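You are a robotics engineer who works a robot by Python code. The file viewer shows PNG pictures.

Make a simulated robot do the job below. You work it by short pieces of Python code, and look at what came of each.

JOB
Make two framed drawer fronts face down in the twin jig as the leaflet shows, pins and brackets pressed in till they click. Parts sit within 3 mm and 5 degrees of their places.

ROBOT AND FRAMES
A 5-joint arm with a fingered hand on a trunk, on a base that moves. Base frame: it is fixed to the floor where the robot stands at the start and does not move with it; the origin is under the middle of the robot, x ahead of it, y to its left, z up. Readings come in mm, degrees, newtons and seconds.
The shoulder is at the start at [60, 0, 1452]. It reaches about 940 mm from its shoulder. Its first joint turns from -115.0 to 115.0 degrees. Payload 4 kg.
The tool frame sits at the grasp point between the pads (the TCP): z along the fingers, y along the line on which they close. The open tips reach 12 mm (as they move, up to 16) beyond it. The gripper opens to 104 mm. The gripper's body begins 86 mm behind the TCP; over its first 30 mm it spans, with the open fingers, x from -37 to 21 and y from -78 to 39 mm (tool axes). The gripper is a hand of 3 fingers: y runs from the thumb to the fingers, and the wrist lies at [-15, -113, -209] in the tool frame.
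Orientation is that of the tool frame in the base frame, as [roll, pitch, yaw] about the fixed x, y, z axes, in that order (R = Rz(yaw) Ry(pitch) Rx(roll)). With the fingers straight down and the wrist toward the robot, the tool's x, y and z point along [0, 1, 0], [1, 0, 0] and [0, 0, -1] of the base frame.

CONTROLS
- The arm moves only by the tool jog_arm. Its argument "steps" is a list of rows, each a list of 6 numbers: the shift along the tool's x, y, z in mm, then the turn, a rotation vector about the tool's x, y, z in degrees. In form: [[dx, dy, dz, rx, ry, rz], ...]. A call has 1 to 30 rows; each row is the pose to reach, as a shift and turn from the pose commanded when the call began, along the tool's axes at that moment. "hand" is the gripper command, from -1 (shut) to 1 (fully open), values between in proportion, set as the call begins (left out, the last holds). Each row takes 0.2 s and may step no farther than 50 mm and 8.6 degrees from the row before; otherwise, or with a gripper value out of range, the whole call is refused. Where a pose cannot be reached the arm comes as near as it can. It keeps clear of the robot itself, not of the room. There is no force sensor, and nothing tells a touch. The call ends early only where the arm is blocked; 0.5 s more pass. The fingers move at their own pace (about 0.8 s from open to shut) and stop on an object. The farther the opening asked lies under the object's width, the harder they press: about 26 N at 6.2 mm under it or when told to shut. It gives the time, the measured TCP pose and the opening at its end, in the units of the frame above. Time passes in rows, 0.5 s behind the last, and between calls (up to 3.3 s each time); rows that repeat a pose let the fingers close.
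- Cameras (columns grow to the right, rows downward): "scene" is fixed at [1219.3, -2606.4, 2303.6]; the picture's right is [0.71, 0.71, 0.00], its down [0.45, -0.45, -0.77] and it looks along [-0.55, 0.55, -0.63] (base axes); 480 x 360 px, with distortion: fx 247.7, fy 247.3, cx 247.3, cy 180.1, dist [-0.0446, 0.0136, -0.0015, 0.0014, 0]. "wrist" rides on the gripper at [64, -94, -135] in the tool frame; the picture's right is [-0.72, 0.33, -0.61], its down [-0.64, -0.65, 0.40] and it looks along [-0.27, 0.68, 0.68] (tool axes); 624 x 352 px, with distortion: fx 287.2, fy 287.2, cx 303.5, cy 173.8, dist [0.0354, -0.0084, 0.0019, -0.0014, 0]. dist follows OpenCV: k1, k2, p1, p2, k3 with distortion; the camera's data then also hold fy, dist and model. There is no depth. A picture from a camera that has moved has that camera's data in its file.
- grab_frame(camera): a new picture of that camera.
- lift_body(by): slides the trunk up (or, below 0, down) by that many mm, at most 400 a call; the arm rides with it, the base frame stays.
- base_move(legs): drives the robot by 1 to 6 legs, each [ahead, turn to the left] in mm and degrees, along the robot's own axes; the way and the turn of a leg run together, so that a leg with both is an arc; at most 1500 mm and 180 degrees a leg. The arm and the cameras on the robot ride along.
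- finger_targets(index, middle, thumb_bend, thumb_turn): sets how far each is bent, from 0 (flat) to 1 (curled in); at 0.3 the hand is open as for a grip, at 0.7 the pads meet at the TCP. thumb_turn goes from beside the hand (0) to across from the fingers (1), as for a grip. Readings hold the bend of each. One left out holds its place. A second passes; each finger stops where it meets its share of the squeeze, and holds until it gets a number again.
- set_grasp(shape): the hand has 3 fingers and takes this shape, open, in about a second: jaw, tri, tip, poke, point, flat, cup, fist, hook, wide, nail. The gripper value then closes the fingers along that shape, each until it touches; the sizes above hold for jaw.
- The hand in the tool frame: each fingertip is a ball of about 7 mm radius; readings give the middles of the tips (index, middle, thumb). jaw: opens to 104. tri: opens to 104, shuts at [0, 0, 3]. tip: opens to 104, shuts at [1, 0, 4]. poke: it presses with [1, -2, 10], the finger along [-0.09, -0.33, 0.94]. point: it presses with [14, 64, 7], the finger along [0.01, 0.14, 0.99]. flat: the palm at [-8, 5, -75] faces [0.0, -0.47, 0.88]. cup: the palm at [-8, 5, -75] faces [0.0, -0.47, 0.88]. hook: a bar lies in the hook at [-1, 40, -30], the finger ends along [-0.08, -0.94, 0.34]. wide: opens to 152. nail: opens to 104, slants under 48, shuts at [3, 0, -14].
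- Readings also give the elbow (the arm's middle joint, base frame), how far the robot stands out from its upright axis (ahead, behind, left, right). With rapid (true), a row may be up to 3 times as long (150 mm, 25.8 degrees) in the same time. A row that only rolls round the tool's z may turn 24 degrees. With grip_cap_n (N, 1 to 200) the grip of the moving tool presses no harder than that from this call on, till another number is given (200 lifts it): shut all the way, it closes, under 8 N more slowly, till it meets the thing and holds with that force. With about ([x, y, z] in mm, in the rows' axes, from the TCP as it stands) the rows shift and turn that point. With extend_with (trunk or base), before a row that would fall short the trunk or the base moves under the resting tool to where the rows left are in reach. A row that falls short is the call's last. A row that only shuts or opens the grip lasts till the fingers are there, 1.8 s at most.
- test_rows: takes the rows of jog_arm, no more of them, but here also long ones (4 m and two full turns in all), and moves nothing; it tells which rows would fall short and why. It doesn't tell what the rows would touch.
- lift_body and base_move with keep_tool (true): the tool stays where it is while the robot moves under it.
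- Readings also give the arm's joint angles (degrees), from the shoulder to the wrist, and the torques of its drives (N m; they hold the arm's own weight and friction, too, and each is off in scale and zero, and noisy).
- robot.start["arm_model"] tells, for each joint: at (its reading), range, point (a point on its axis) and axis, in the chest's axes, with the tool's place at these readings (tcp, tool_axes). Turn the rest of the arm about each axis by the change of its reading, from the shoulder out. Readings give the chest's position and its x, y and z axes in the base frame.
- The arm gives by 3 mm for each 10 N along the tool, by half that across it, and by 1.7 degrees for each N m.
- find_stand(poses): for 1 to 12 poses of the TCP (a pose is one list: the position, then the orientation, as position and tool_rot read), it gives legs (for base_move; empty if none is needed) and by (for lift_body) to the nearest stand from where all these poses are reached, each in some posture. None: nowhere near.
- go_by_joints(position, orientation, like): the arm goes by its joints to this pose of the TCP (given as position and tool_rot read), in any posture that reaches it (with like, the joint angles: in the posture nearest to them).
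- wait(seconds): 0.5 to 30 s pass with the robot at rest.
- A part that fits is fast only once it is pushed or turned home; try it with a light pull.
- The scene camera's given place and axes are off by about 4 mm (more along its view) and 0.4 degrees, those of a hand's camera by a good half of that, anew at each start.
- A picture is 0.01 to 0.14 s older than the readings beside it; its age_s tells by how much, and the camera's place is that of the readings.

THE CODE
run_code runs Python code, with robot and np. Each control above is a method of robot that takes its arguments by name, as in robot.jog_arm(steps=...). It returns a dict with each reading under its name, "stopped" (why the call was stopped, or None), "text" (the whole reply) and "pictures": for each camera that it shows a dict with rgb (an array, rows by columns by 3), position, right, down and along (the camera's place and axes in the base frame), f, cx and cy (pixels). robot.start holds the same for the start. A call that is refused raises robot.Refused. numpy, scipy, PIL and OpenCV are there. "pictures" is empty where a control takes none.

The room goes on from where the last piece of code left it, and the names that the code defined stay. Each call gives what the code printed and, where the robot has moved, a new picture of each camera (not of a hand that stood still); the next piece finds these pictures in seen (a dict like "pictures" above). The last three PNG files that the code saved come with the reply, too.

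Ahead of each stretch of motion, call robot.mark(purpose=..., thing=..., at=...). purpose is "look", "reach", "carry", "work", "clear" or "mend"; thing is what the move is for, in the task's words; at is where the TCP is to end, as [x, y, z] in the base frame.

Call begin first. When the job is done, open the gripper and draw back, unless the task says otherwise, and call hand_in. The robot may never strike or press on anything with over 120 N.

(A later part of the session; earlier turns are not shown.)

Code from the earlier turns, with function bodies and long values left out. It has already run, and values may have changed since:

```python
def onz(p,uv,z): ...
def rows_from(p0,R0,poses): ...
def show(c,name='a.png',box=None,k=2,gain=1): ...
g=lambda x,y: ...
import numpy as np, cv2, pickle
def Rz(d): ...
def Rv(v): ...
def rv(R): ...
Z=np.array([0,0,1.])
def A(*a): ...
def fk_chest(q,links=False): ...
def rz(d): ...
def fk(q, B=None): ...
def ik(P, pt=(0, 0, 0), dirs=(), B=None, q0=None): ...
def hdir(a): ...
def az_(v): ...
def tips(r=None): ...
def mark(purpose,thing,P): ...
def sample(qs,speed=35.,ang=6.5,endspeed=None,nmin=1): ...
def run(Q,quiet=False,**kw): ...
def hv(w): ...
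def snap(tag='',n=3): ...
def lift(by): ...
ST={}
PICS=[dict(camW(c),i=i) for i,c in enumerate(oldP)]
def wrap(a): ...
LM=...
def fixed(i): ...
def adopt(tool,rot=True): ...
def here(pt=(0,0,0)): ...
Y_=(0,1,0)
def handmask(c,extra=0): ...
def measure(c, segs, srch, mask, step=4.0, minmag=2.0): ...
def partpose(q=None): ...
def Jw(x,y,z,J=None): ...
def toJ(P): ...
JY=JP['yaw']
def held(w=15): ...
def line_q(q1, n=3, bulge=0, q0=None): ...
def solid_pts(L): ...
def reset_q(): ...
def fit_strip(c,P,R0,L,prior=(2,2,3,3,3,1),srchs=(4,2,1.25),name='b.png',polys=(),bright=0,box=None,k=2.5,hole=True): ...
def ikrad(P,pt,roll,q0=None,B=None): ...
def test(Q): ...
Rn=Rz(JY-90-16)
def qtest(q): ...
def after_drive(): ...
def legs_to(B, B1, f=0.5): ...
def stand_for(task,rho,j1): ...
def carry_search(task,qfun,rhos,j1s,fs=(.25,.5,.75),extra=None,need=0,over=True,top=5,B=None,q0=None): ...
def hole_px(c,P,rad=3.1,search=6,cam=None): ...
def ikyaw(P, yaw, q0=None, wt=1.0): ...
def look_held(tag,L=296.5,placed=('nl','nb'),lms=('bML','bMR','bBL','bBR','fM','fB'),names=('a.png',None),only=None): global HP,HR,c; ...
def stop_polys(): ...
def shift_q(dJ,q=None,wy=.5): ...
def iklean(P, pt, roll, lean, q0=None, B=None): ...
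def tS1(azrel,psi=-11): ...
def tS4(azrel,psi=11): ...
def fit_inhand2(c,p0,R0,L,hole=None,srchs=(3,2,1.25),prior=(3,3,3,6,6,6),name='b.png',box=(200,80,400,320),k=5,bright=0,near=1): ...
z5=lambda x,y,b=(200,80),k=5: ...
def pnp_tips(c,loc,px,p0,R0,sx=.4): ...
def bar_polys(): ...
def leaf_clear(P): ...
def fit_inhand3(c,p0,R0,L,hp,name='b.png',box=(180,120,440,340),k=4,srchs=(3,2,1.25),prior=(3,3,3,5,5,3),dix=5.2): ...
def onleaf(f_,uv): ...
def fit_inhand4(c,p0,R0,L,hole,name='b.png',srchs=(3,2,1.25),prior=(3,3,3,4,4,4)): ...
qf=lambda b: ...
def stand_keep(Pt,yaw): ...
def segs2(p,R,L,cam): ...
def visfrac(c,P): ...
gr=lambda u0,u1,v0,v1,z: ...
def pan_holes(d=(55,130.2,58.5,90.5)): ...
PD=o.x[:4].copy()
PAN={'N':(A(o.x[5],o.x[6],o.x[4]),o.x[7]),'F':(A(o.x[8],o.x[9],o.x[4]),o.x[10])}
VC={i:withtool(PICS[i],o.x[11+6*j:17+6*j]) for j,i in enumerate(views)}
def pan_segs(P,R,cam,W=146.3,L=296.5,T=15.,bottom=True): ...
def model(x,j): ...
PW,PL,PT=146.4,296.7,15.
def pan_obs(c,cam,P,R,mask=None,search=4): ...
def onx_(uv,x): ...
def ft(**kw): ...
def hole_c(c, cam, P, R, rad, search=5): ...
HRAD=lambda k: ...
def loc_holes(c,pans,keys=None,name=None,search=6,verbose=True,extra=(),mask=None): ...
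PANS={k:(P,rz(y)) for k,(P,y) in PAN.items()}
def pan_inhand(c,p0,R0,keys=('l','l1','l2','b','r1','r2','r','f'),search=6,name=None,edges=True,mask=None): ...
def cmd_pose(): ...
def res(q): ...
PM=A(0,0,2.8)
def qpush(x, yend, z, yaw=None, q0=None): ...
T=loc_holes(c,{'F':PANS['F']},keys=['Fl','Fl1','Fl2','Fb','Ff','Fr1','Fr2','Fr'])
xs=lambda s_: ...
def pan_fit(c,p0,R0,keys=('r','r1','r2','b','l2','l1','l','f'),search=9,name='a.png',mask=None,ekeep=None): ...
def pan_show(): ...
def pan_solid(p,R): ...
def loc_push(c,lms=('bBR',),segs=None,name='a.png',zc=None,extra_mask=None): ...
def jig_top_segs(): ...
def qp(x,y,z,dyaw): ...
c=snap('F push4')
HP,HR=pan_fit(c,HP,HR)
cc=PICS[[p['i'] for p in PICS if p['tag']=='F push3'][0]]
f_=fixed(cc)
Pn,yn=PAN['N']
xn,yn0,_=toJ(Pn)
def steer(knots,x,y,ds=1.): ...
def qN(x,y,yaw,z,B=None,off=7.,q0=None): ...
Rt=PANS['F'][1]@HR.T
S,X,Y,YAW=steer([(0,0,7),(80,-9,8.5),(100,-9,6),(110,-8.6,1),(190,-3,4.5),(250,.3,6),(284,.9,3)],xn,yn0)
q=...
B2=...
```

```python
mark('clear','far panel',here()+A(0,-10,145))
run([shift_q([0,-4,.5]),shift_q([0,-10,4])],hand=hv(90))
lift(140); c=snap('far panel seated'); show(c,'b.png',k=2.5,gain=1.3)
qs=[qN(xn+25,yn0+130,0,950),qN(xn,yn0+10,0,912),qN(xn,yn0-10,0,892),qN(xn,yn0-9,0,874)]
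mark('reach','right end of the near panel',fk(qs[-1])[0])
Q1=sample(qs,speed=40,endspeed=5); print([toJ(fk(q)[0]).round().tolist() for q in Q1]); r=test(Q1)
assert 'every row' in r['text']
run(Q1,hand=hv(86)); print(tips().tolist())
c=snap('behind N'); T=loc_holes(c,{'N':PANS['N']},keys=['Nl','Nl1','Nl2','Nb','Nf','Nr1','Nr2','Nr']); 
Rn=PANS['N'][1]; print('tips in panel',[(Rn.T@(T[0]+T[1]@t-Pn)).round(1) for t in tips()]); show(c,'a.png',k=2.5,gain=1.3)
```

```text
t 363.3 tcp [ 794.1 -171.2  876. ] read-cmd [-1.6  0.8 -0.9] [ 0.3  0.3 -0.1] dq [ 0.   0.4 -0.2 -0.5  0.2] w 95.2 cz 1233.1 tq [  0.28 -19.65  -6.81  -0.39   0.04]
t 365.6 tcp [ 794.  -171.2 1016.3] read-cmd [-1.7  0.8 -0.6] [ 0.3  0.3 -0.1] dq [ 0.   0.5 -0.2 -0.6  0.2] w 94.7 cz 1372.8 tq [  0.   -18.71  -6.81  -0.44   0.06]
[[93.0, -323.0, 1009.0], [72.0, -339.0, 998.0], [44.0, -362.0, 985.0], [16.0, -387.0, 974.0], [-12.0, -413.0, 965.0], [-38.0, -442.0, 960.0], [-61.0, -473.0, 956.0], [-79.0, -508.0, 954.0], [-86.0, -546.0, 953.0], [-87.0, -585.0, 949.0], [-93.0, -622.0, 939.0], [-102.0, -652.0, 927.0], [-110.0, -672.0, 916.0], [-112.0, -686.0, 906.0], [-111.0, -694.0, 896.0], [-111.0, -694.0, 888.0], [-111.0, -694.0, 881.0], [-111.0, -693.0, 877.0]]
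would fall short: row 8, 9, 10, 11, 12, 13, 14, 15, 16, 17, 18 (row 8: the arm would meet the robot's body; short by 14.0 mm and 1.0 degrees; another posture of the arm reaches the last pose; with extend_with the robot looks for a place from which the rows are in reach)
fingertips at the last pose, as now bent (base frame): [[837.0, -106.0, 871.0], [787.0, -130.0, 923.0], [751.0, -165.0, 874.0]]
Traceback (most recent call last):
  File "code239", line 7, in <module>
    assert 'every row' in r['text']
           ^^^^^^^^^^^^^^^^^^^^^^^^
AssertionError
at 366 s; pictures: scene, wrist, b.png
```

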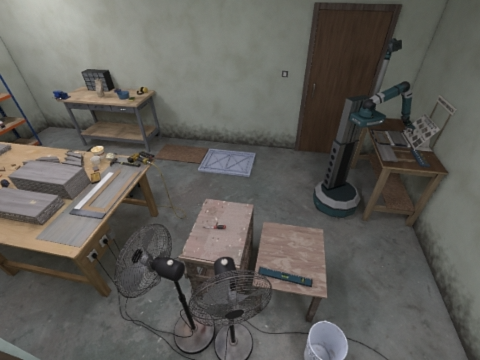

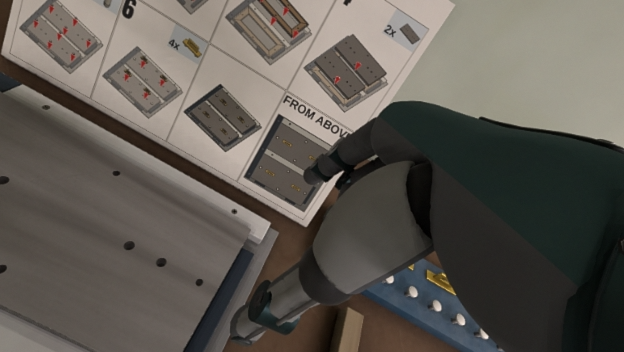

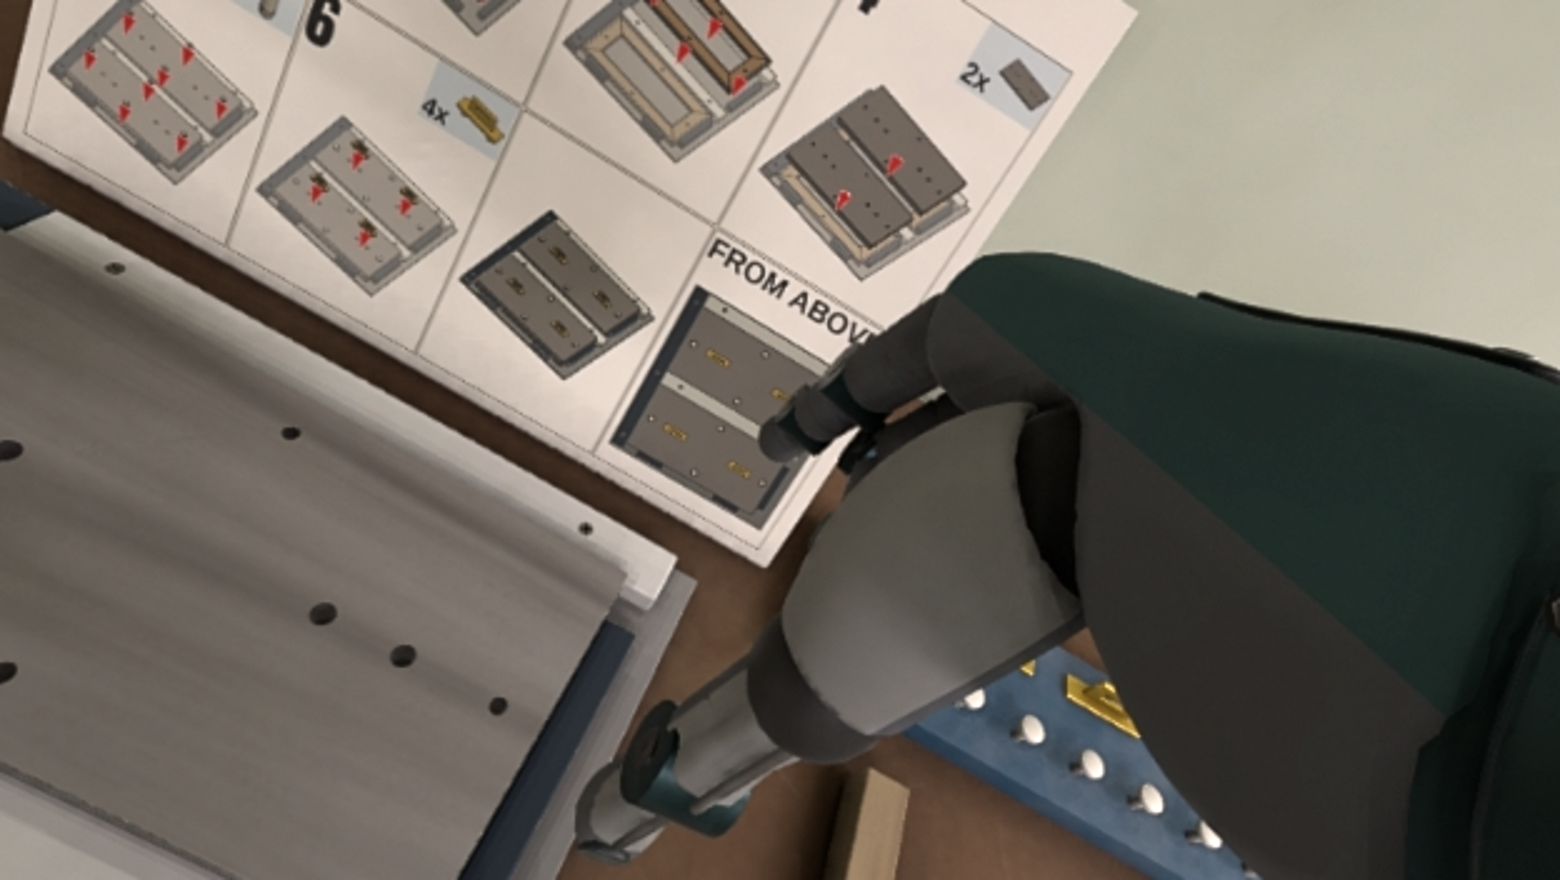

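```python
qs=[qN(xn+85,yn0+150,0,945),qN(xn+18,yn0+15,0,906),qN(xn+1,yn0-10,0,891),qN(xn,yn0-9,0,874)]
Q1=sample(qs,speed=40,endspeed=5); print([toJ(fk(q)[0]).round().tolist() for q in Q1]); r=test(Q1)
assert 'every row' in r['text']
run(Q1,hand=hv(86)); print(tips().tolist())
c=snap('behind N'); T=loc_holes(c,{'N':PANS['N']},keys=['Nl','Nl1','Nl2','Nb','Nf','Nr1','Nr2','Nr']); 
Rn=PANS['N'][1]; print('tips in panel',[(Rn.T@(T[0]+T[1]@t-Pn)).round(1) for t in tips()]); show(c,'a.png',k=2.5,gain=1.3)
```

```text
[[96.0, -327.0, 1010.0], [79.0, -349.0, 998.0], [56.0, -378.0, 985.0], [34.0, -409.0, 973.0], [12.0, -441.0, 963.0], [-7.0, -475.0, 955.0], [-22.0, -512.0, 950.0], [-29.0, -551.0, 946.0], [-41.0, -588.0, 938.0], [-59.0, -622.0, 927.0], [-79.0, -651.0, 916.0], [-94.0, -670.0, 908.0], [-102.0, -685.0, 903.0], [-108.0, -694.0, 896.0], [-111.0, -693.0, 888.0], [-111.0, -693.0, 882.0], [-111.0, -693.0, 877.0]]
every row is in reach
fingertips at the last pose, as now bent (base frame): [[837.0, -106.0, 871.0], [787.0, -130.0, 923.0], [751.0, -165.0, 874.0]]
t 369.3 tcp [ 583.5 -556.   874.5] read-cmd [-2.4 -0.9 -2.1] [-0.1  0.5  0.1] dq [ 0.1  0.5 -0.5  0.2 -0.2] w 85.5 cz 1372.9 tq [  0.13 -14.82   0.74  -0.54   0.05]
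[[-0.3, 49.9, 4.5], [-9.1, -4.0, -46.8], [-0.1, -51.2, 3.6]]
[('Nr', [0.0, 0.0], np.float64(3.16)), ('Nr2', [0.0, 0.1], np.float64(4.23)), ('Nr1', [-0.0, -0.1], np.float64(4.18))]
x [ 1.39 -1.23  0.7  -0.07 -0.   -0.06] sd [0.25 0.06 0.26 0.22 0.3  0.2 ]
tips in panel [array([  49.5, -166.8,   -5.5]), array([  -4. , -157.4,   46. ]), array([ -51.5, -166.5,   -4.1])]
at 369 s; pictures: scene, wrist, a.png
```

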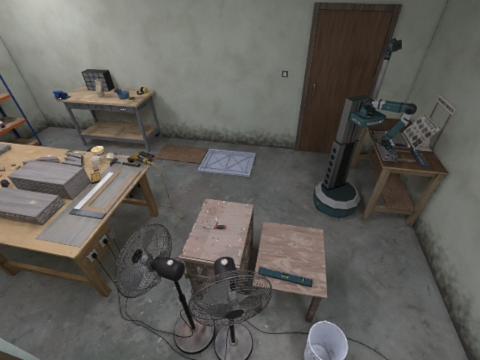

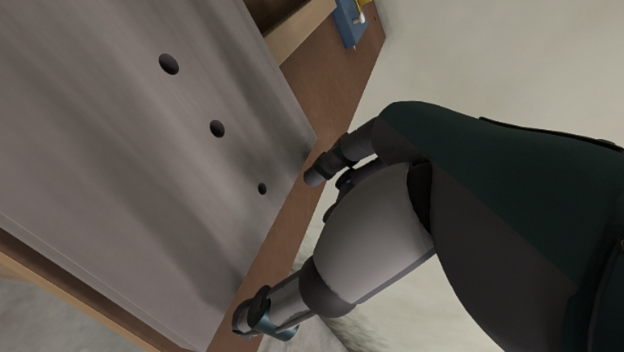

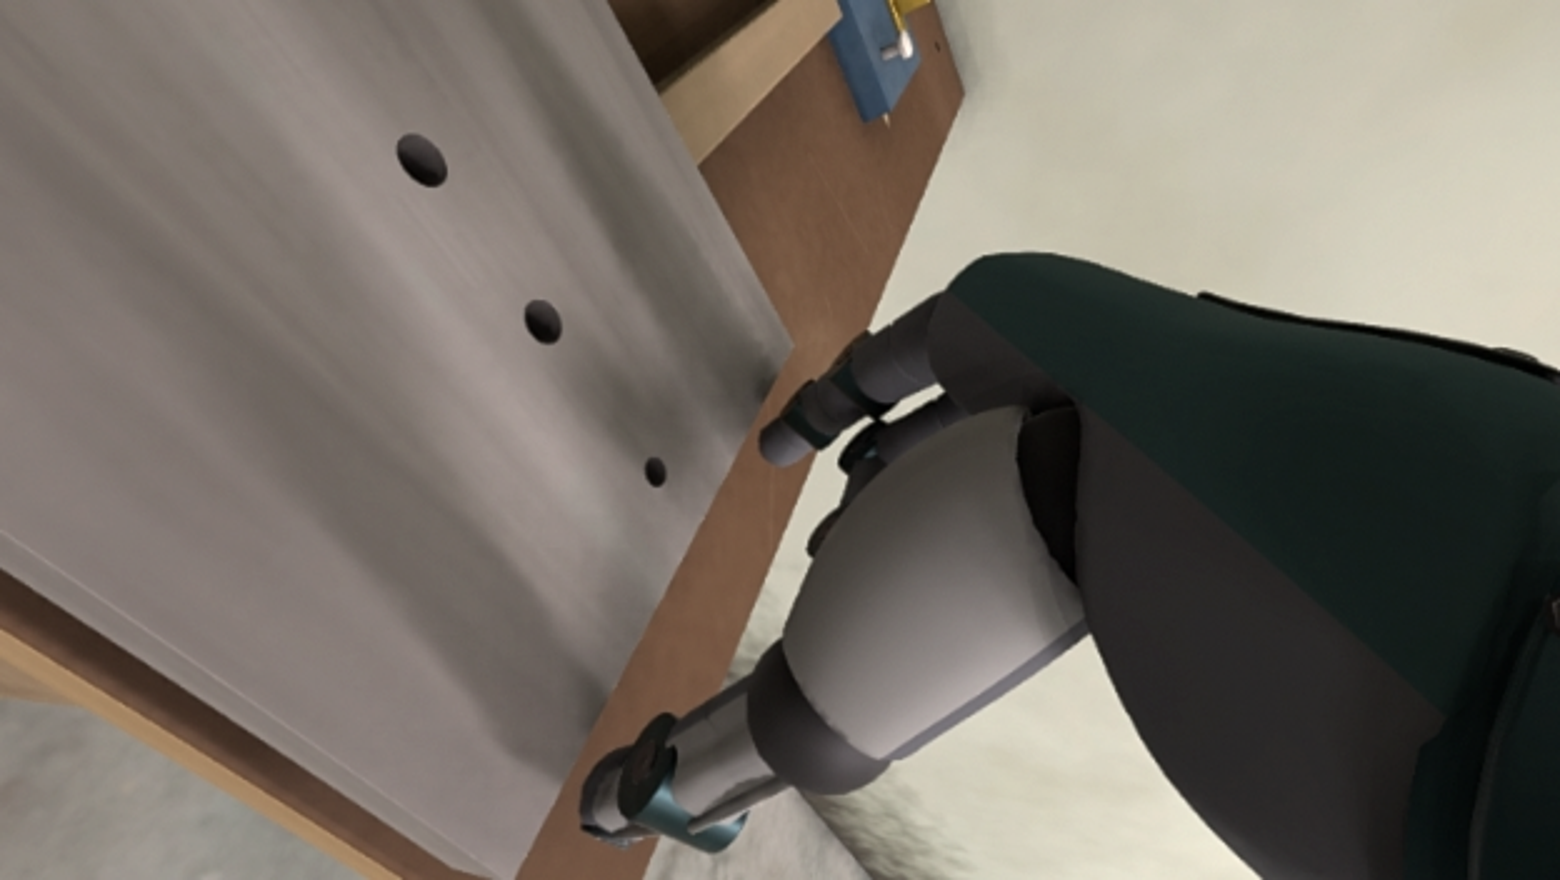

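```python
adopt(T)
mark('work','slide the near panel into the near bay',Jw(-73,-304,875))
offs=lambda s_:np.interp(s_,[0,80,300],[9,7.3,6.5])
qs=[qN(X[i],Y[i],YAW[i],873.3,off=offs(i)) for i in (0,20,40,60,78)]
Q=sample(qs,speed=10,endspeed=4); assert 'every row' in test(Q)['text']
run(Q)
c=snap('N push1'); p,R=fk(ST['q']); HP=R.T@(Jw(X[78],Y[78],877.3)-p); HR=R.T@Rz(JY+YAW[78])
HP,HR=pan_fit(c,HP,HR); pan_show(); print('planned',X[78],Y[78],YAW[78])
```

```text
dp [ 1.4 -3.4 -2. ] dR [-0.17 -0.05  0.05]
every row is in reach
fingertips at the last pose, as now bent (base frame): [[783.0, -45.0, 872.0], [737.0, -73.0, 923.0], [692.0, -89.0, 873.0]]
t 372.0 tcp [ 577.2 -466.4  875.3] read-cmd [ 0.2  2.9 -0.8] [ 0.  -0.   0.2] dq [-0.   0.4 -0.5 -0.  -0.2] w 87.0 cz 1372.9 tq [ -0.33 -14.87   1.05  -0.33   0.19]
efit n 102 med 0.08 x [ 0.08  0.27  0.43 -0.32  0.13 -0.23] sd [0.06 0.15 0.27 0.15 0.1  0.09]
[('r', [0.1, 0.1]), ('r2', [-0.1, 0.0]), ('r1', [-0.2, -0.0])] tips [[43.7, -156.8, -6.4], [-47.5, -156.1, -5.5]]
panel J [ -95.45 -452.93  877.44] yaw J -7.94 tilt [-0.13 -0.04] corners(top) [[-2.5, -316.1, 877.2], [-147.5, -295.9, 877.5], [-188.4, -589.7, 877.7], [-43.4, -610.0, 877.4]]
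planned -94.57254828878268 -453.39432575003536 -8.775
at 372 s; pictures: scene, wrist, a.png
```

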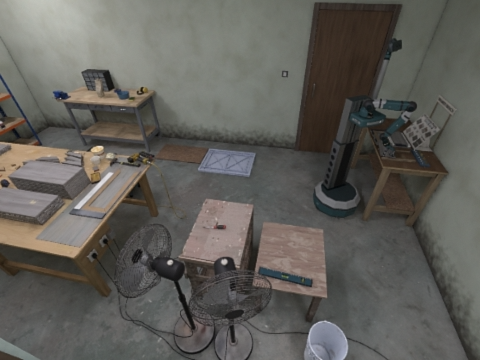

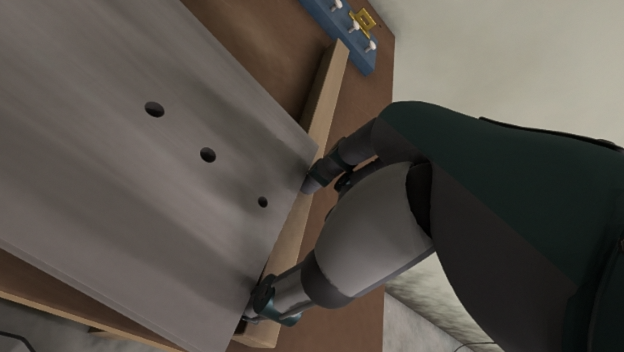

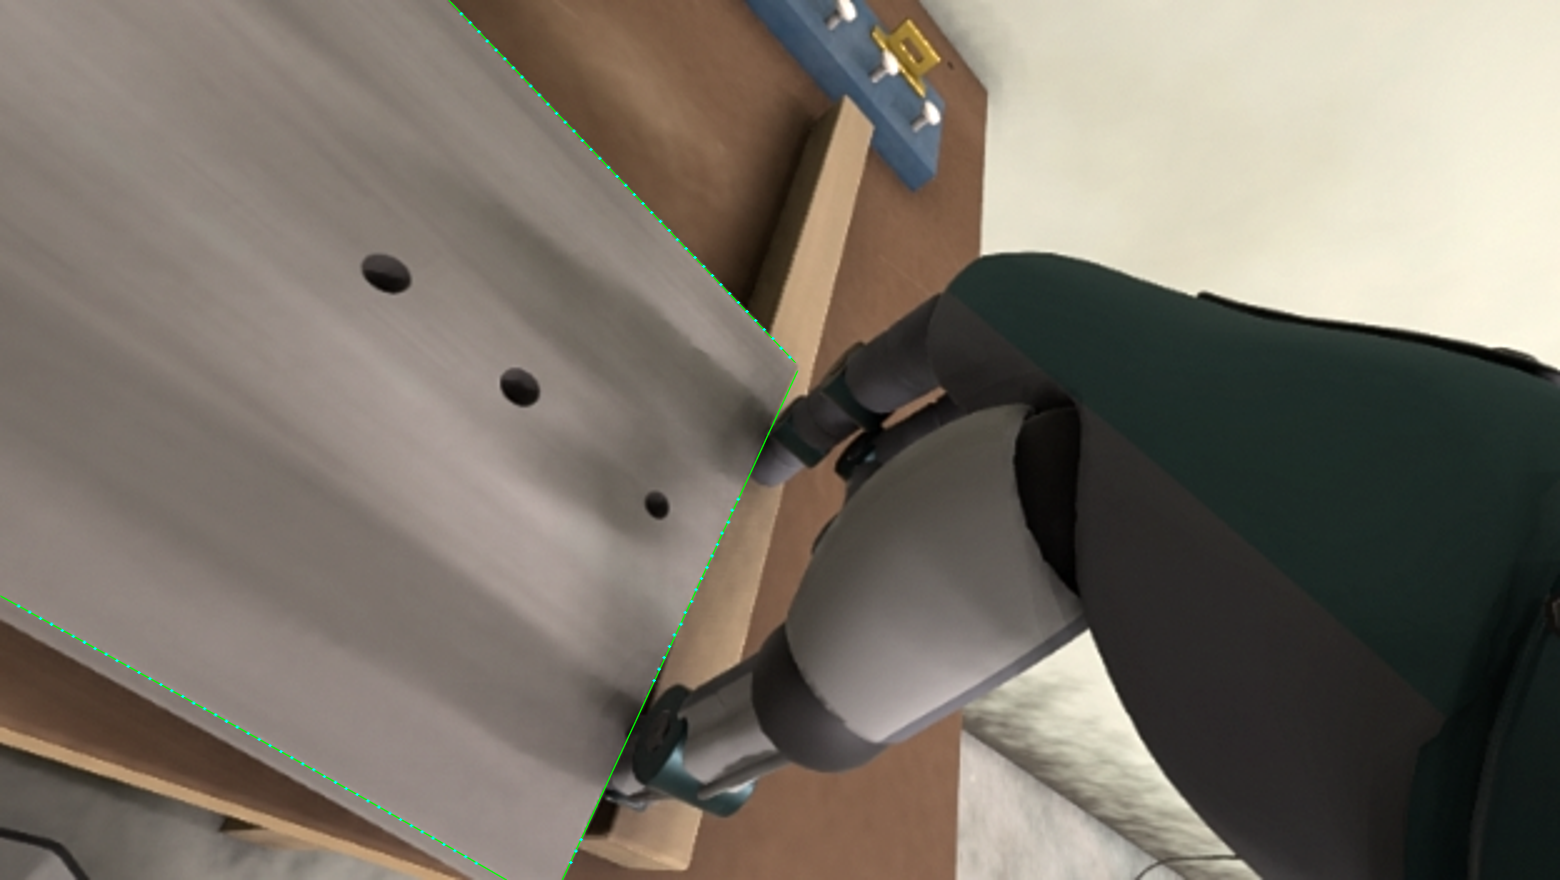

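```python
P_,R_=partpose(); pj=toJ(P_); yw0=wrap(az_(R_[:,0])-JY); loc0=R_.T@(here(PM)-P_); dl0=wrap(az_(fk(ST['q'])[1][:,1])-JY)-yw0; print(loc0,dl0)
S,X,Y,YAW=steer([(0,yw0,7),(18,-9.8,7),(30,-9.6,2),(110,-3.5,3.5),(170,.1,5.3),(205,.9,3)],pj[0],pj[1])
for i in list(range(0,len(S),18))+[-1]:
    cn=[(A(X[i],Y[i],0)+rz(YAW[i])@A(a*PW/2,b*PL/2,0))[:2].round(1).tolist() for a,b in((1,1),(-1,1),(1,-1))]; print(S[i],round(X[i],1),round(Y[i],1),YAW[i].round(1),cn)
def qN2(i,z):
    t=S[i]/S[-1]; Pq=Jw(*(A(X[i],Y[i],0)+rz(YAW[i])@A(loc0[0],loc0[1]+1.2*t,0))[:2],z); return ik(Pq,PM,[(Y_,hdir(JY+YAW[i]+dl0+(.3-dl0)*t),1.)])
qs=[qN2(i,873.3) for i in (9,18,30,55,80,110,140,170,205)]
Q=sample(qs,speed=14,endspeed=4); assert 'every row' in test(Q)['text']
run(Q)
c=snap('N push2'); p,R=fk(ST['q']); HP=R.T@(Jw(X[-1],Y[-1],876.3)-p); HR=R.T@Rz(JY+YAW[-1])
HP,HR=pan_fit(c,HP,HR); pan_show()
```

```text
[  -1.34 -156.02   -4.26] -0.838705222462437
0.0 -95.5 -452.9 -7.9 [[-2.5, -316.1], [-147.5, -295.9], [-43.4, -610.0]]
18.0 -90.5 -435.6 -9.8 [[6.9, -301.9], [-137.4, -277.0], [-43.6, -594.3]]
36.0 -86.4 -418.1 -9.1 [[9.4, -283.3], [-135.1, -260.0], [-37.7, -576.2]]
54.0 -83.1 -400.4 -7.8 [[9.5, -263.3], [-135.6, -243.5], [-30.6, -557.3]]
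72.0 -80.1 -382.7 -6.4 [[9.2, -243.4], [-136.3, -227.1], [-23.8, -538.2]]
90.0 -77.4 -364.9 -5.0 [[8.6, -223.5], [-137.3, -210.7], [-17.4, -519.1]]
108.0 -75.0 -347.0 -3.7 [[7.5, -203.6], [-138.6, -194.3], [-11.4, -499.7]]
126.0 -72.9 -329.2 -2.5 [[6.9, -184.2], [-139.4, -177.7], [-6.3, -480.6]]
144.0 -70.9 -311.3 -1.5 [[6.1, -164.8], [-140.3, -161.1], [-1.5, -461.4]]
162.0 -69.1 -293.3 -0.4 [[5.1, -145.5], [-141.3, -144.5], [3.1, -442.2]]
180.0 -67.5 -275.4 0.3 [[4.8, -126.7], [-141.6, -127.5], [6.5, -423.3]]
198.0 -66.5 -257.5 0.7 [[4.8, -108.2], [-141.6, -110.1], [8.7, -404.8]]
205.0 -66.2 -250.5 0.9 [[4.7, -101.0], [-141.7, -103.3], [9.4, -397.6]]
every row is in reach
fingertips at the last pose, as now bent (base frame): [[702.0, 156.0, 871.0], [674.0, 112.0, 922.0], [629.0, 102.0, 872.0]]
t 376.3 tcp [ 625.8 -264.1  875.3] read-cmd [-0.4  3.  -0.7] [ 0.1  0.  -0. ] dq [-0.   0.5 -0.5 -0.  -0. ] w 87.4 cz 1372.9 tq [ -0.12 -16.54  -0.98  -0.49   0.09]
efit n 110 med 0.07 x [-0.03 -0.11 -0.07 -0.16 -0.04 -0.08] sd [0.05 0.08 0.17 0.08 0.12 0.05]
[('b', [0.0, 0.0]), ('r', [0.1, 0.2]), ('r2', [-0.0, 0.0]), ('r1', [-0.2, -0.1])] tips [[52.2, -155.3, -3.9], [-49.9, -155.0, -3.3]]
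panel J [ -69.52 -250.09  875.58] yaw J 1.17 tilt [-0.16 -0.19] corners(top) [[0.6, -100.3, 874.9], [-145.7, -103.3, 875.3], [-139.7, -399.9, 876.3], [6.7, -396.9, 875.9]]
at 376 s; pictures: scene, wrist, a.png
```

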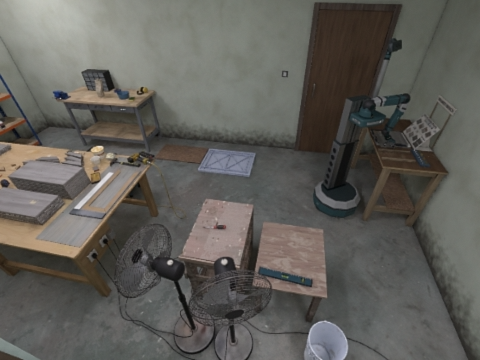

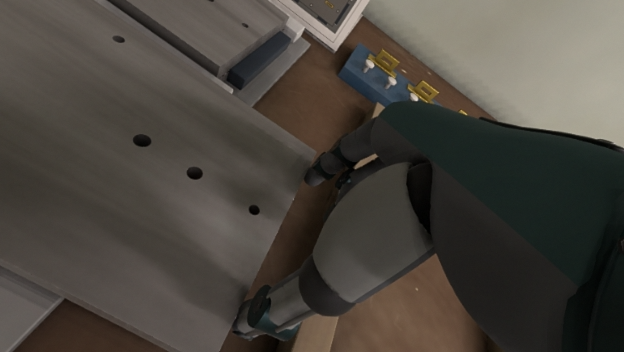

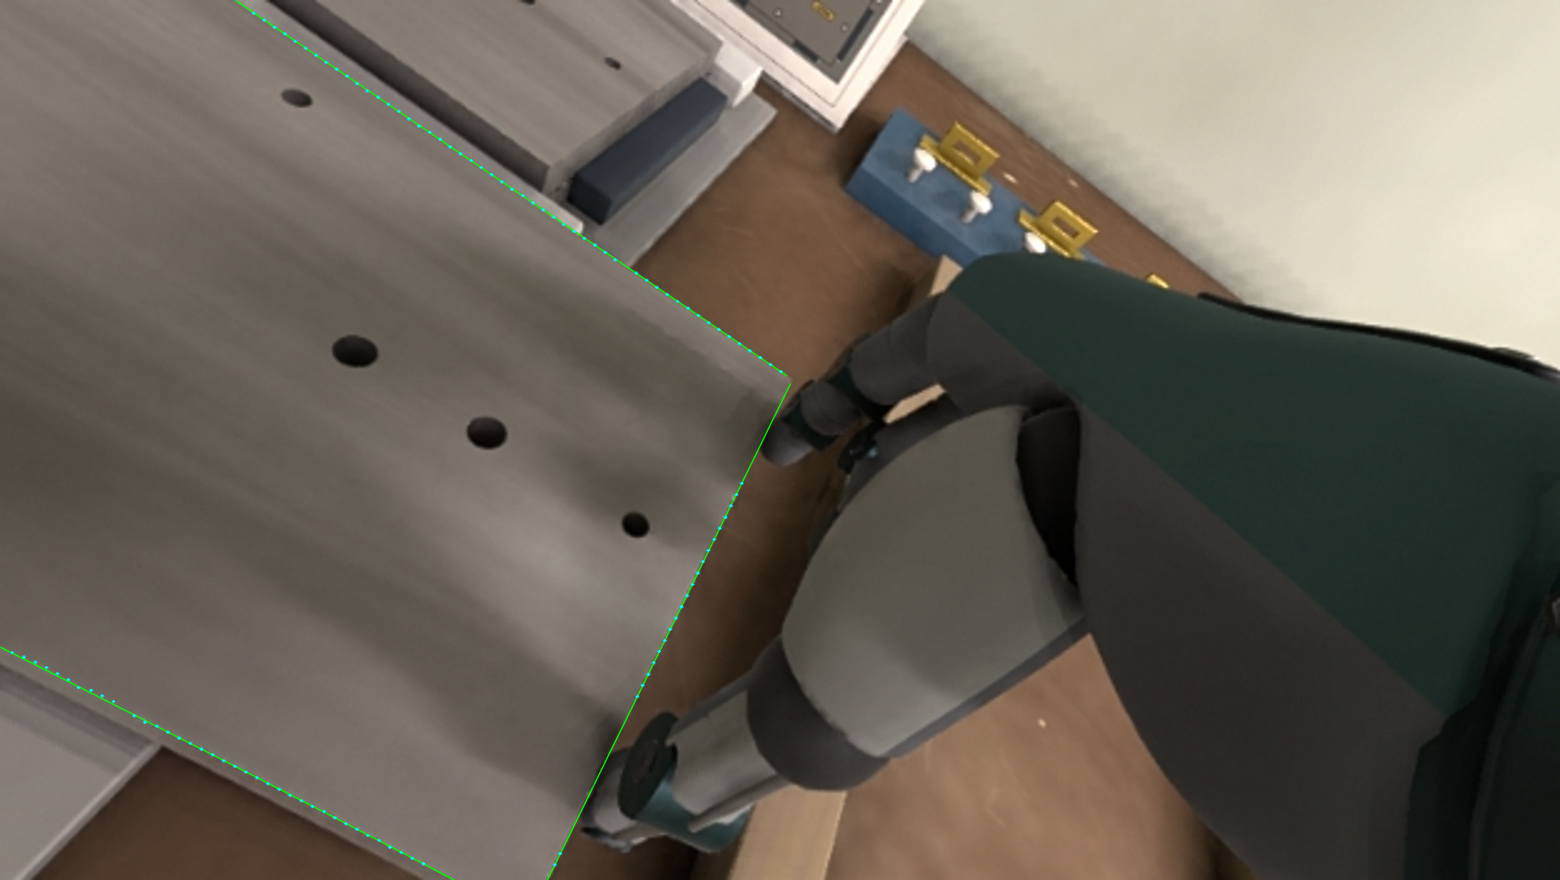

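```python
for i in (19,25,92):
    f_=dict(VC[i]); f_['mask']=handmask(PICS[i],2)
    M=measure(f_,[(Jw(-160,-327,847),Jw(200,-327,847),1)],5,f_['mask'],minmag=6)
    Pp=np.array([toJ(onz(f_,m[2],847)) for m in M]); print(i,len(M),np.percentile(Pp[:,1],[20,50,80]).round(2))
Pff_,Rff=PANS['F']
fl_=lambda x,y,z=0:Pff_+Rff@A(x,y,z)
LM['Fr']=fl_(0,-PD[1])
segsN=[(fl_(-PW/2,0),fl_(-PW/2,-PL/2+2),1),(fl_(-PW/2+2,-PL/2),fl_(PW/2-2,-PL/2),0),(Jw(48,-310.8,847),Jw(157,-310.8,847),-1)]
loc_push(c,lms=('Fr',),segs=segsN,zc=[((0,-100),876.3),((0,0),876.3)]); pan_show(); print([toJ(here(t)).round(1) for t in tips()[[0,2]]])
f_=fixed(c); print([toJ(onz(f_,uv,847)).round(1) for uv in (g(775,113),g(636,262),g(160,745),g(20,878))],[toJ(onz(f_,uv,842)).round(1) for uv in (g(775,118),g(163,748))])
```

```text
19 62 [-328.92 -328.81 -328.69]
25 86 [-328.89 -328.38 -328.03]
92 17 [-329.23 -329.18 -329.07]
efit n 60 med 0.06 x [ 0.43 -0.93 -0.73  0.02 -0.02 -0.03] sd [0.65 0.45 0.38 0.16 0.14 0.17]
[('Fr', array([244.74,  24.97]))] [ 0.04  0.04  0.08 -0.05]
dp [ 1.  -1.8 -1.7] dR [-0.02 -0.14 -0.1 ]
panel J [ -69.5  -248.53  876.27] yaw J 1.03 tilt [-0.06 -0.05] corners(top) [[1.0, -98.9, 876.1], [-145.3, -101.5, 876.2], [-140.0, -398.2, 876.5], [6.3, -395.5, 876.3]]
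[array([ -14.6, -402.8,  872.4]), array([-116.7, -404.4,  873.2])]
[array([ 200.2, -329.5,  847. ]), array([  43.6, -330.6,  847. ]), array([-139.7, -329.8,  847. ]), array([-162. , -328.8,  847. ])] [array([ 206.2, -330. ,  842. ]), array([-139.4, -329.3,  842. ])]
at 376 s; pictures: a.png
```

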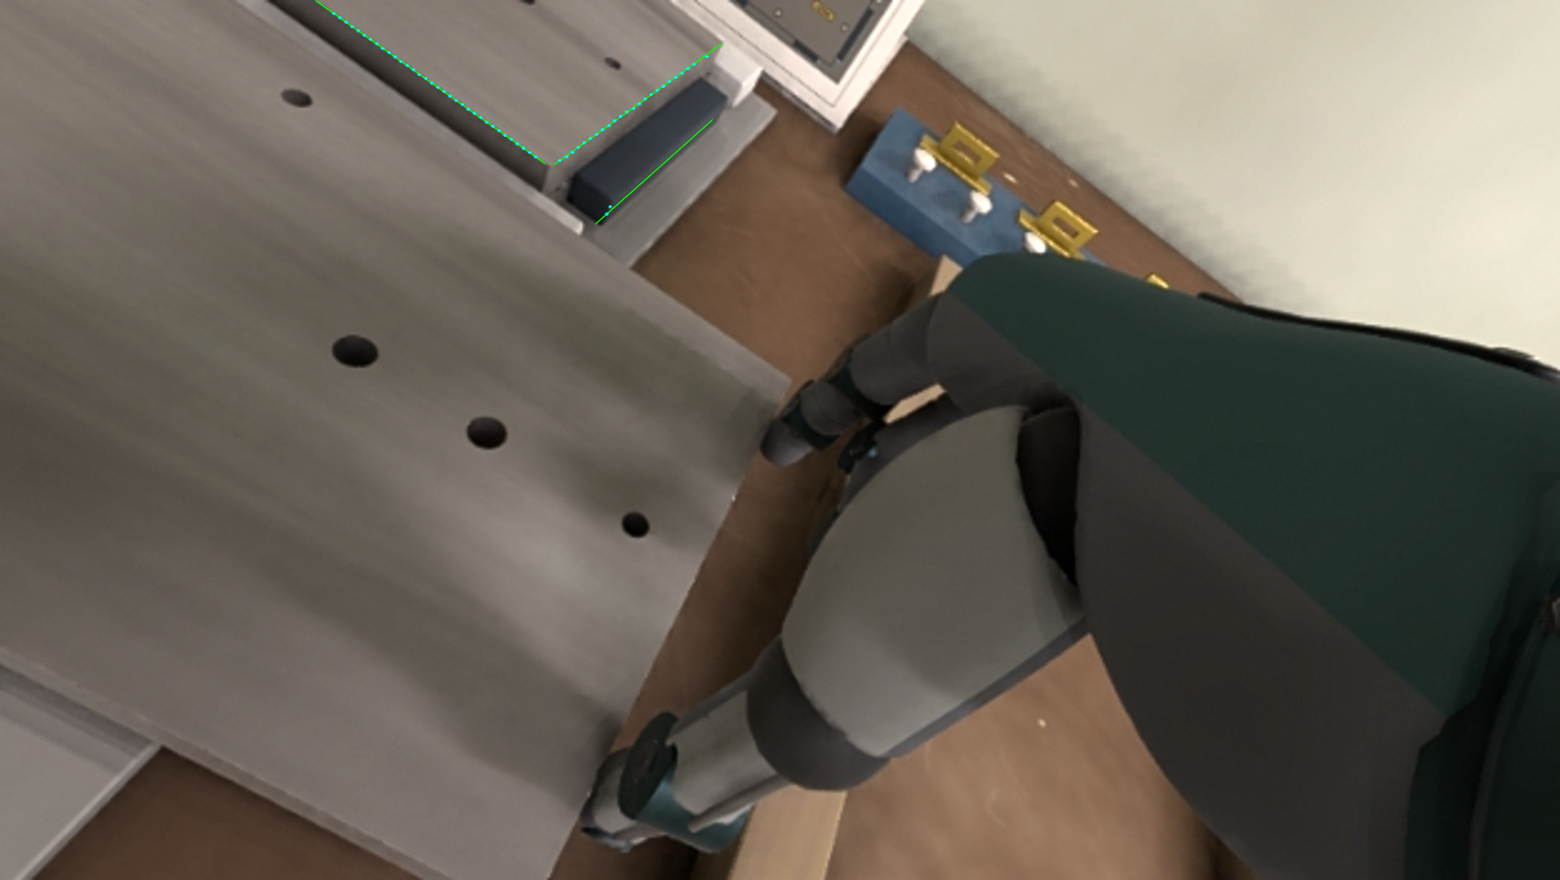

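```python
m0=toJ(here(PM)); y0=az_(fk(ST['q'])[1][:,1]); print(m0,y0-JY)
qs=[qp(m0[0]+dx,m0[1]+dy,z,dw) for dx,dy,z,dw in ((0,8,873,-.15),(0,17,873,-.25),(-2.7,48,872.8,-.75),(-5.4,64,872.5,-.85),(-8,80,872,-.9))]
Q=sample(qs,speed=9,endspeed=4); assert 'every row' in test(Q)['text']; run(Q)
c=snap('N push3'); p,R=fk(ST['q']); HP=R.T@(Jw(-73.4,-168.5,873.5)-p); HR=R.T@Rz(JY)@Rv([-1,0,0])
HP,HR=pan_fit(c,HP,HR,name='b.png'); loc_push(c,lms=('Fr',),segs=segsN[:2]+[(Jw(-160,-329,847),Jw(200,-329,847),1)]); pan_show()
```

```text
[ -65.46 -403.72  873.6 ] 1.050545896197277
every row is in reach
fingertips at the last pose, as now bent (base frame): [[655.0, 220.0, 870.0], [626.0, 167.0, 915.0], [572.0, 161.0, 871.0]]
t 378.9 tcp [ 615.4 -188.   873.5] read-cmd [-0.8 -1.8 -1.1] [-0.1  0.1 -0. ] dq [ 0.2  0.5 -0.5 -0.  -0.1] w 84.0 cz 1372.9 tq [ -0.83 -17.34  -1.27  -0.59   0.03]
efit n 119 med 0.11 x [-0.01 -0.1  -0.19  0.01  0.09 -0.  ] sd [0.06 0.1  0.21 0.08 0.14 0.06]
[('b', [-0.0, 0.0]), ('r', [0.1, 0.1]), ('r2', [0.0, -0.0]), ('r1', [-0.0, -0.0])] tips [[49.6, -154.1, -5.6], [-51.1, -155.7, -4.4]]
efit n 121 med 0.07 x [ 0.51  0.71  0.46  0.07 -0.    0.04] sd [0.99 0.13 0.96 0.12 0.21 0.06]
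[('Fr', array([310.31,  76.34]))] [0.46 0.26]
dp [ 1.1 -2.6 -1. ] dR [-0.07 -0.16 -0.12]
panel J [ -72.18 -169.02  876.61] yaw J -0.5 tilt [ 0.33 -0.17] corners(top) [[2.3, -21.3, 876.6], [-144.1, -20.0, 875.7], [-146.7, -316.7, 876.6], [-0.3, -318.0, 877.5]]
at 379 s; pictures: scene, wrist, b.png, a.png
```

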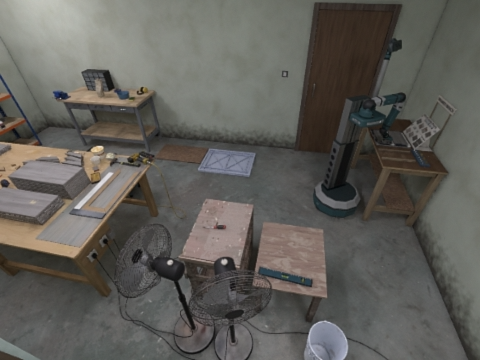

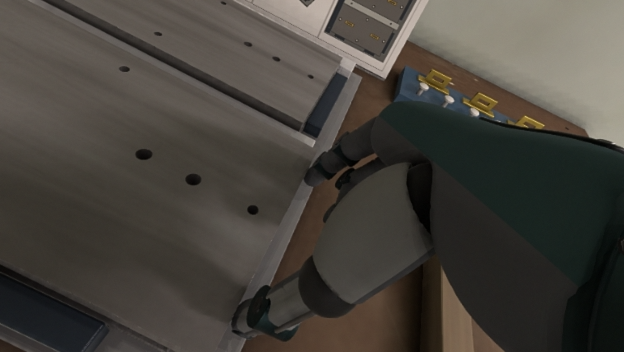

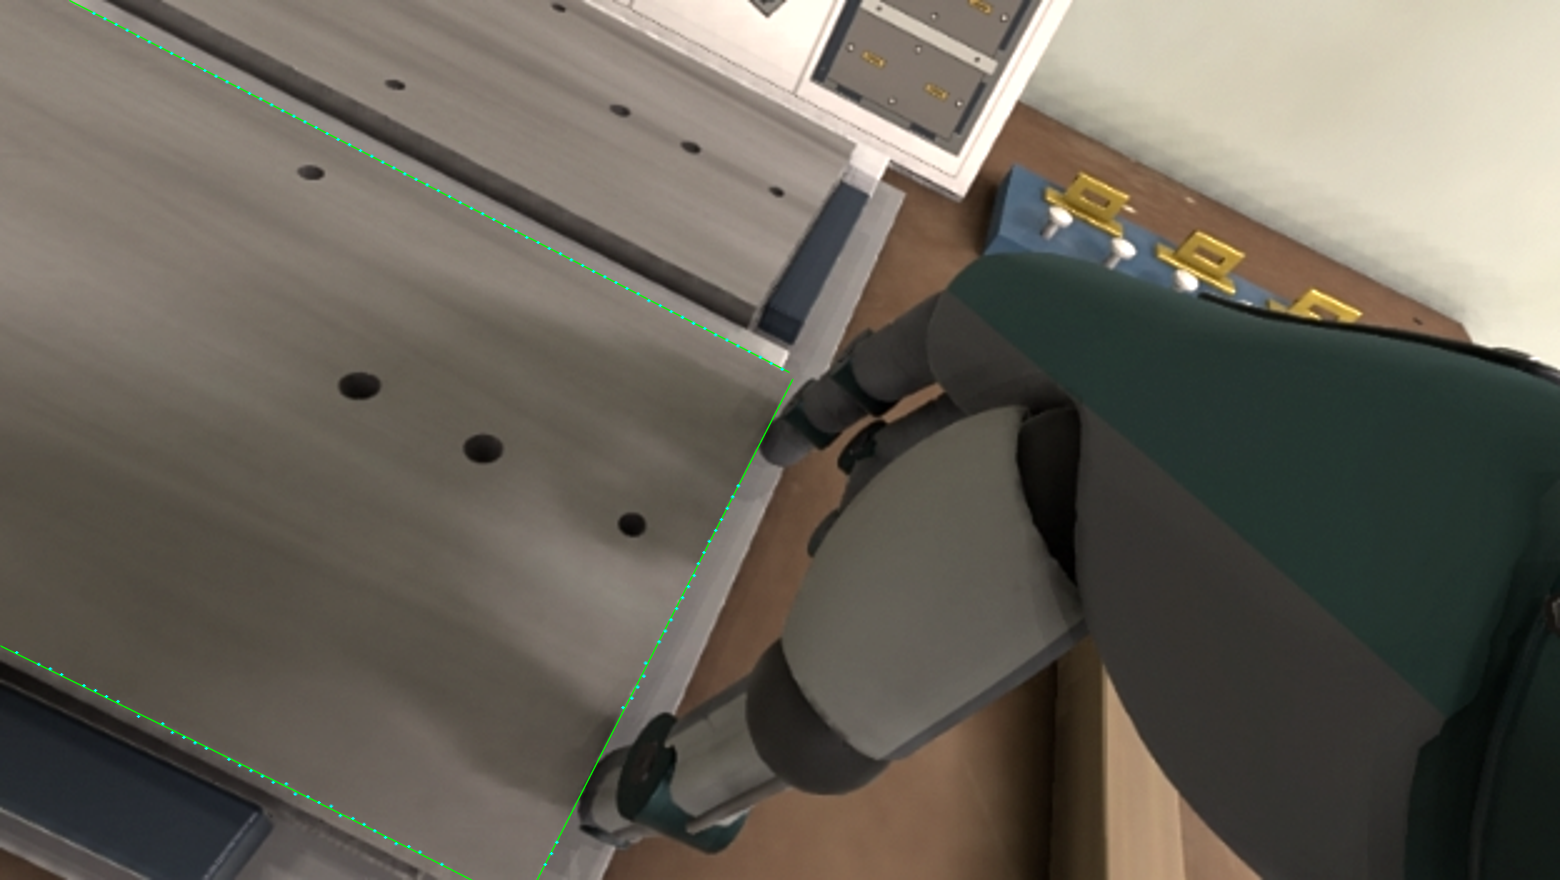

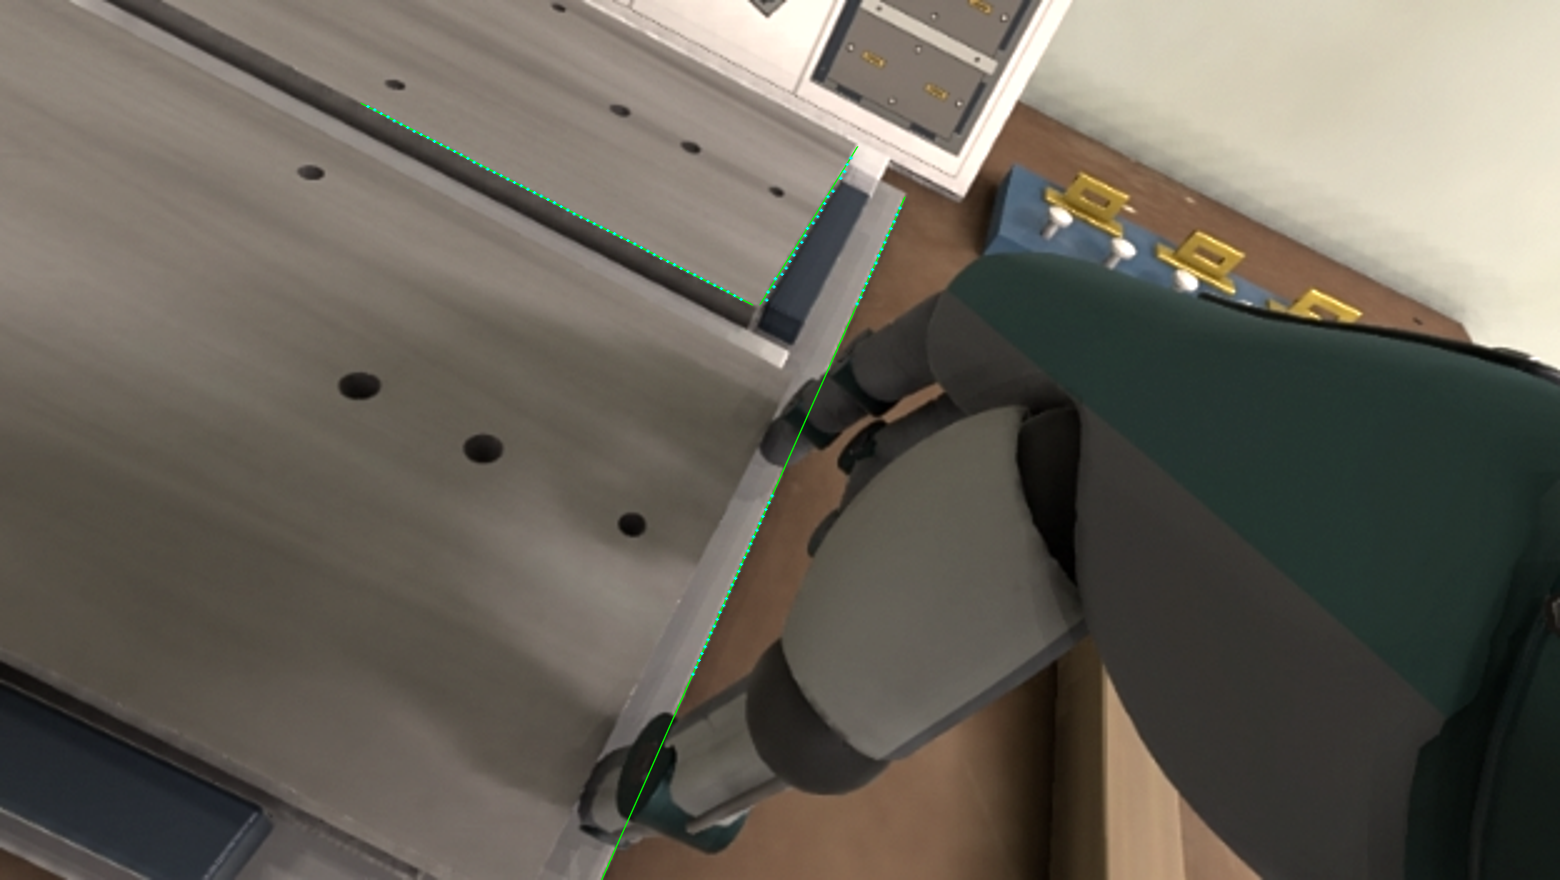

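```python
for k,h in pan_holes(PD).items(): LM['F'+k]=fl_(*h)
segsN2=[(fl_(-PW/2,100),fl_(-PW/2,-PL/2+2),1),(fl_(-PW/2+2,-PL/2),fl_(PW/2-2,-PL/2),0),(Jw(-160,-329,847),Jw(200,-329,847),1)]
loc_push(c,lms=('Fr','Fr1','Fr2','Ff'),segs=segsN2,name=None); pan_show()
f_=fixed(c); print([toJ(onz(f_,uv,861.3)).round(1) for uv in (g(0,686),g(258,812),g(205,875))])
show(c,'a.png',box=(0,240,220,352),k=7,gain=2.2)
```

```text
efit n 148 med 0.08 x [ 1.35  0.66 -0.38  0.08 -0.11  0.05] sd [0.34 0.12 0.47 0.08 0.13 0.05]
[('Fr', array([310.31,  76.34])), ('Fr1', array([275.92,  58.58])), ('Fr2', array([247.66,  43.83])), ('Ff', array([157.74,  33.46]))] [ 0.19  0.08  0.13 -0.07  0.   -0.05  0.03  0.18]
dp [ 1.9 -2.6 -1.8] dR [-0.06 -0.27 -0.11]
panel J [ -71.36 -169.09  875.79] yaw J -0.49 tilt [ 0.45 -0.16] corners(top) [[3.1, -21.4, 875.9], [-143.3, -20.1, 874.8], [-145.8, -316.8, 875.6], [0.6, -318.1, 876.8]]
[array([-148.2, -219.5,  861.3]), array([-148.5, -268.4,  861.3]), array([-158.6, -268.1,  861.3])]
at 379 s; pictures: a.png
```

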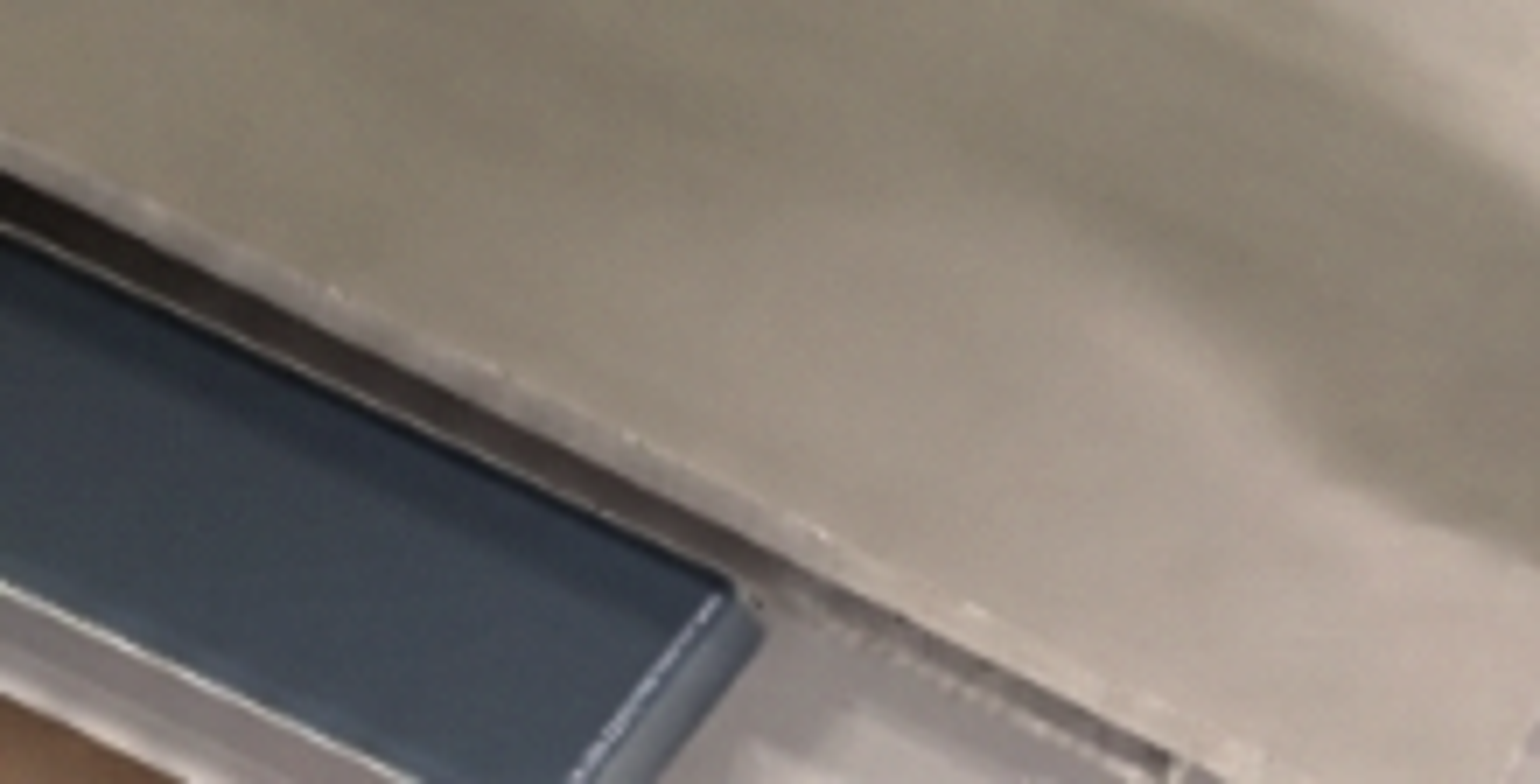

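```python
m0=toJ(here(PM)); y0=az_(fk(ST['q'])[1][:,1]); print(m0,y0-JY)
Q=[qp(m0[0]+dx,m0[1]+dy,z,dw) for dx,dy,z,dw in ((-.2,1.5,872.2,.2),(-.6,4,872.2,.45),(-1.1,6.5,872.2,.65),(-1.6,9,872.2,.8),(-2,11,872.2,.85),(-2.3,13,872.2,.85))]
run(Q)
c=snap('N push4'); p,R=fk(ST['q']); HP=R.T@(Jw(-73.8,-156,873.5)-p); HR=R.T@Rz(JY)@Rv([-1,0,0])
HP,HR=pan_fit(c,HP,HR,name='a.png'); loc_push(c,lms=('Fr','Fr1','Fr2','Ff'),segs=segsN2,name=None); pan_show()
```

```text
[ -72.54 -324.53  871.88] 0.14484933047509374
t 380.5 tcp [ 614.6 -173.9  874.3] read-cmd [-0.   0.1 -0.5] [ 0.2  0.3 -0.1] dq [ 0.2  0.5 -0.4 -0.1  0.1] w 84.5 cz 1372.9 tq [ -0.66 -16.9   -1.25  -0.56   0.07]
efit n 126 med 0.1 x [-0.14 -0.47 -0.79 -0.12  0.22 -0.04] sd [0.06 0.09 0.19 0.07 0.13 0.05]
[('b', [-0.0, 0.0]), ('r', [0.5, 0.2]), ('r2', [-0.1, -0.0]), ('r1', [0.1, -0.0])] tips [[48.9, -153.3, -5.4], [-51.8, -155.1, -5.1]]
efit n 130 med 0.1 x [-0.27  0.26 -0.75 -0.05 -0.03 -0.05] sd [0.35 0.21 0.48 0.08 0.14 0.07]
[('Fr', array([323.56,  81.44])), ('Fr1', array([289.55,  64.15])), ('Fr2', array([261.56,  49.98])), ('Ff', array([175.09,  41.54]))] [ 0.29  0.1  -0.    0.04  0.08 -0.1   0.02  0.11]
dp [ 1.8 -3.1 -1.8] dR [ 0.03 -0.09 -0.39]
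panel J [ -74.37 -157.2   874.15] yaw J 0.01 tilt [-0.37 -0.98] corners(top) [[-1.2, -8.9, 871.2], [-147.6, -8.9, 872.1], [-147.5, -305.5, 877.2], [-1.1, -305.5, 876.2]]
at 380 s; pictures: scene, wrist, a.png
```

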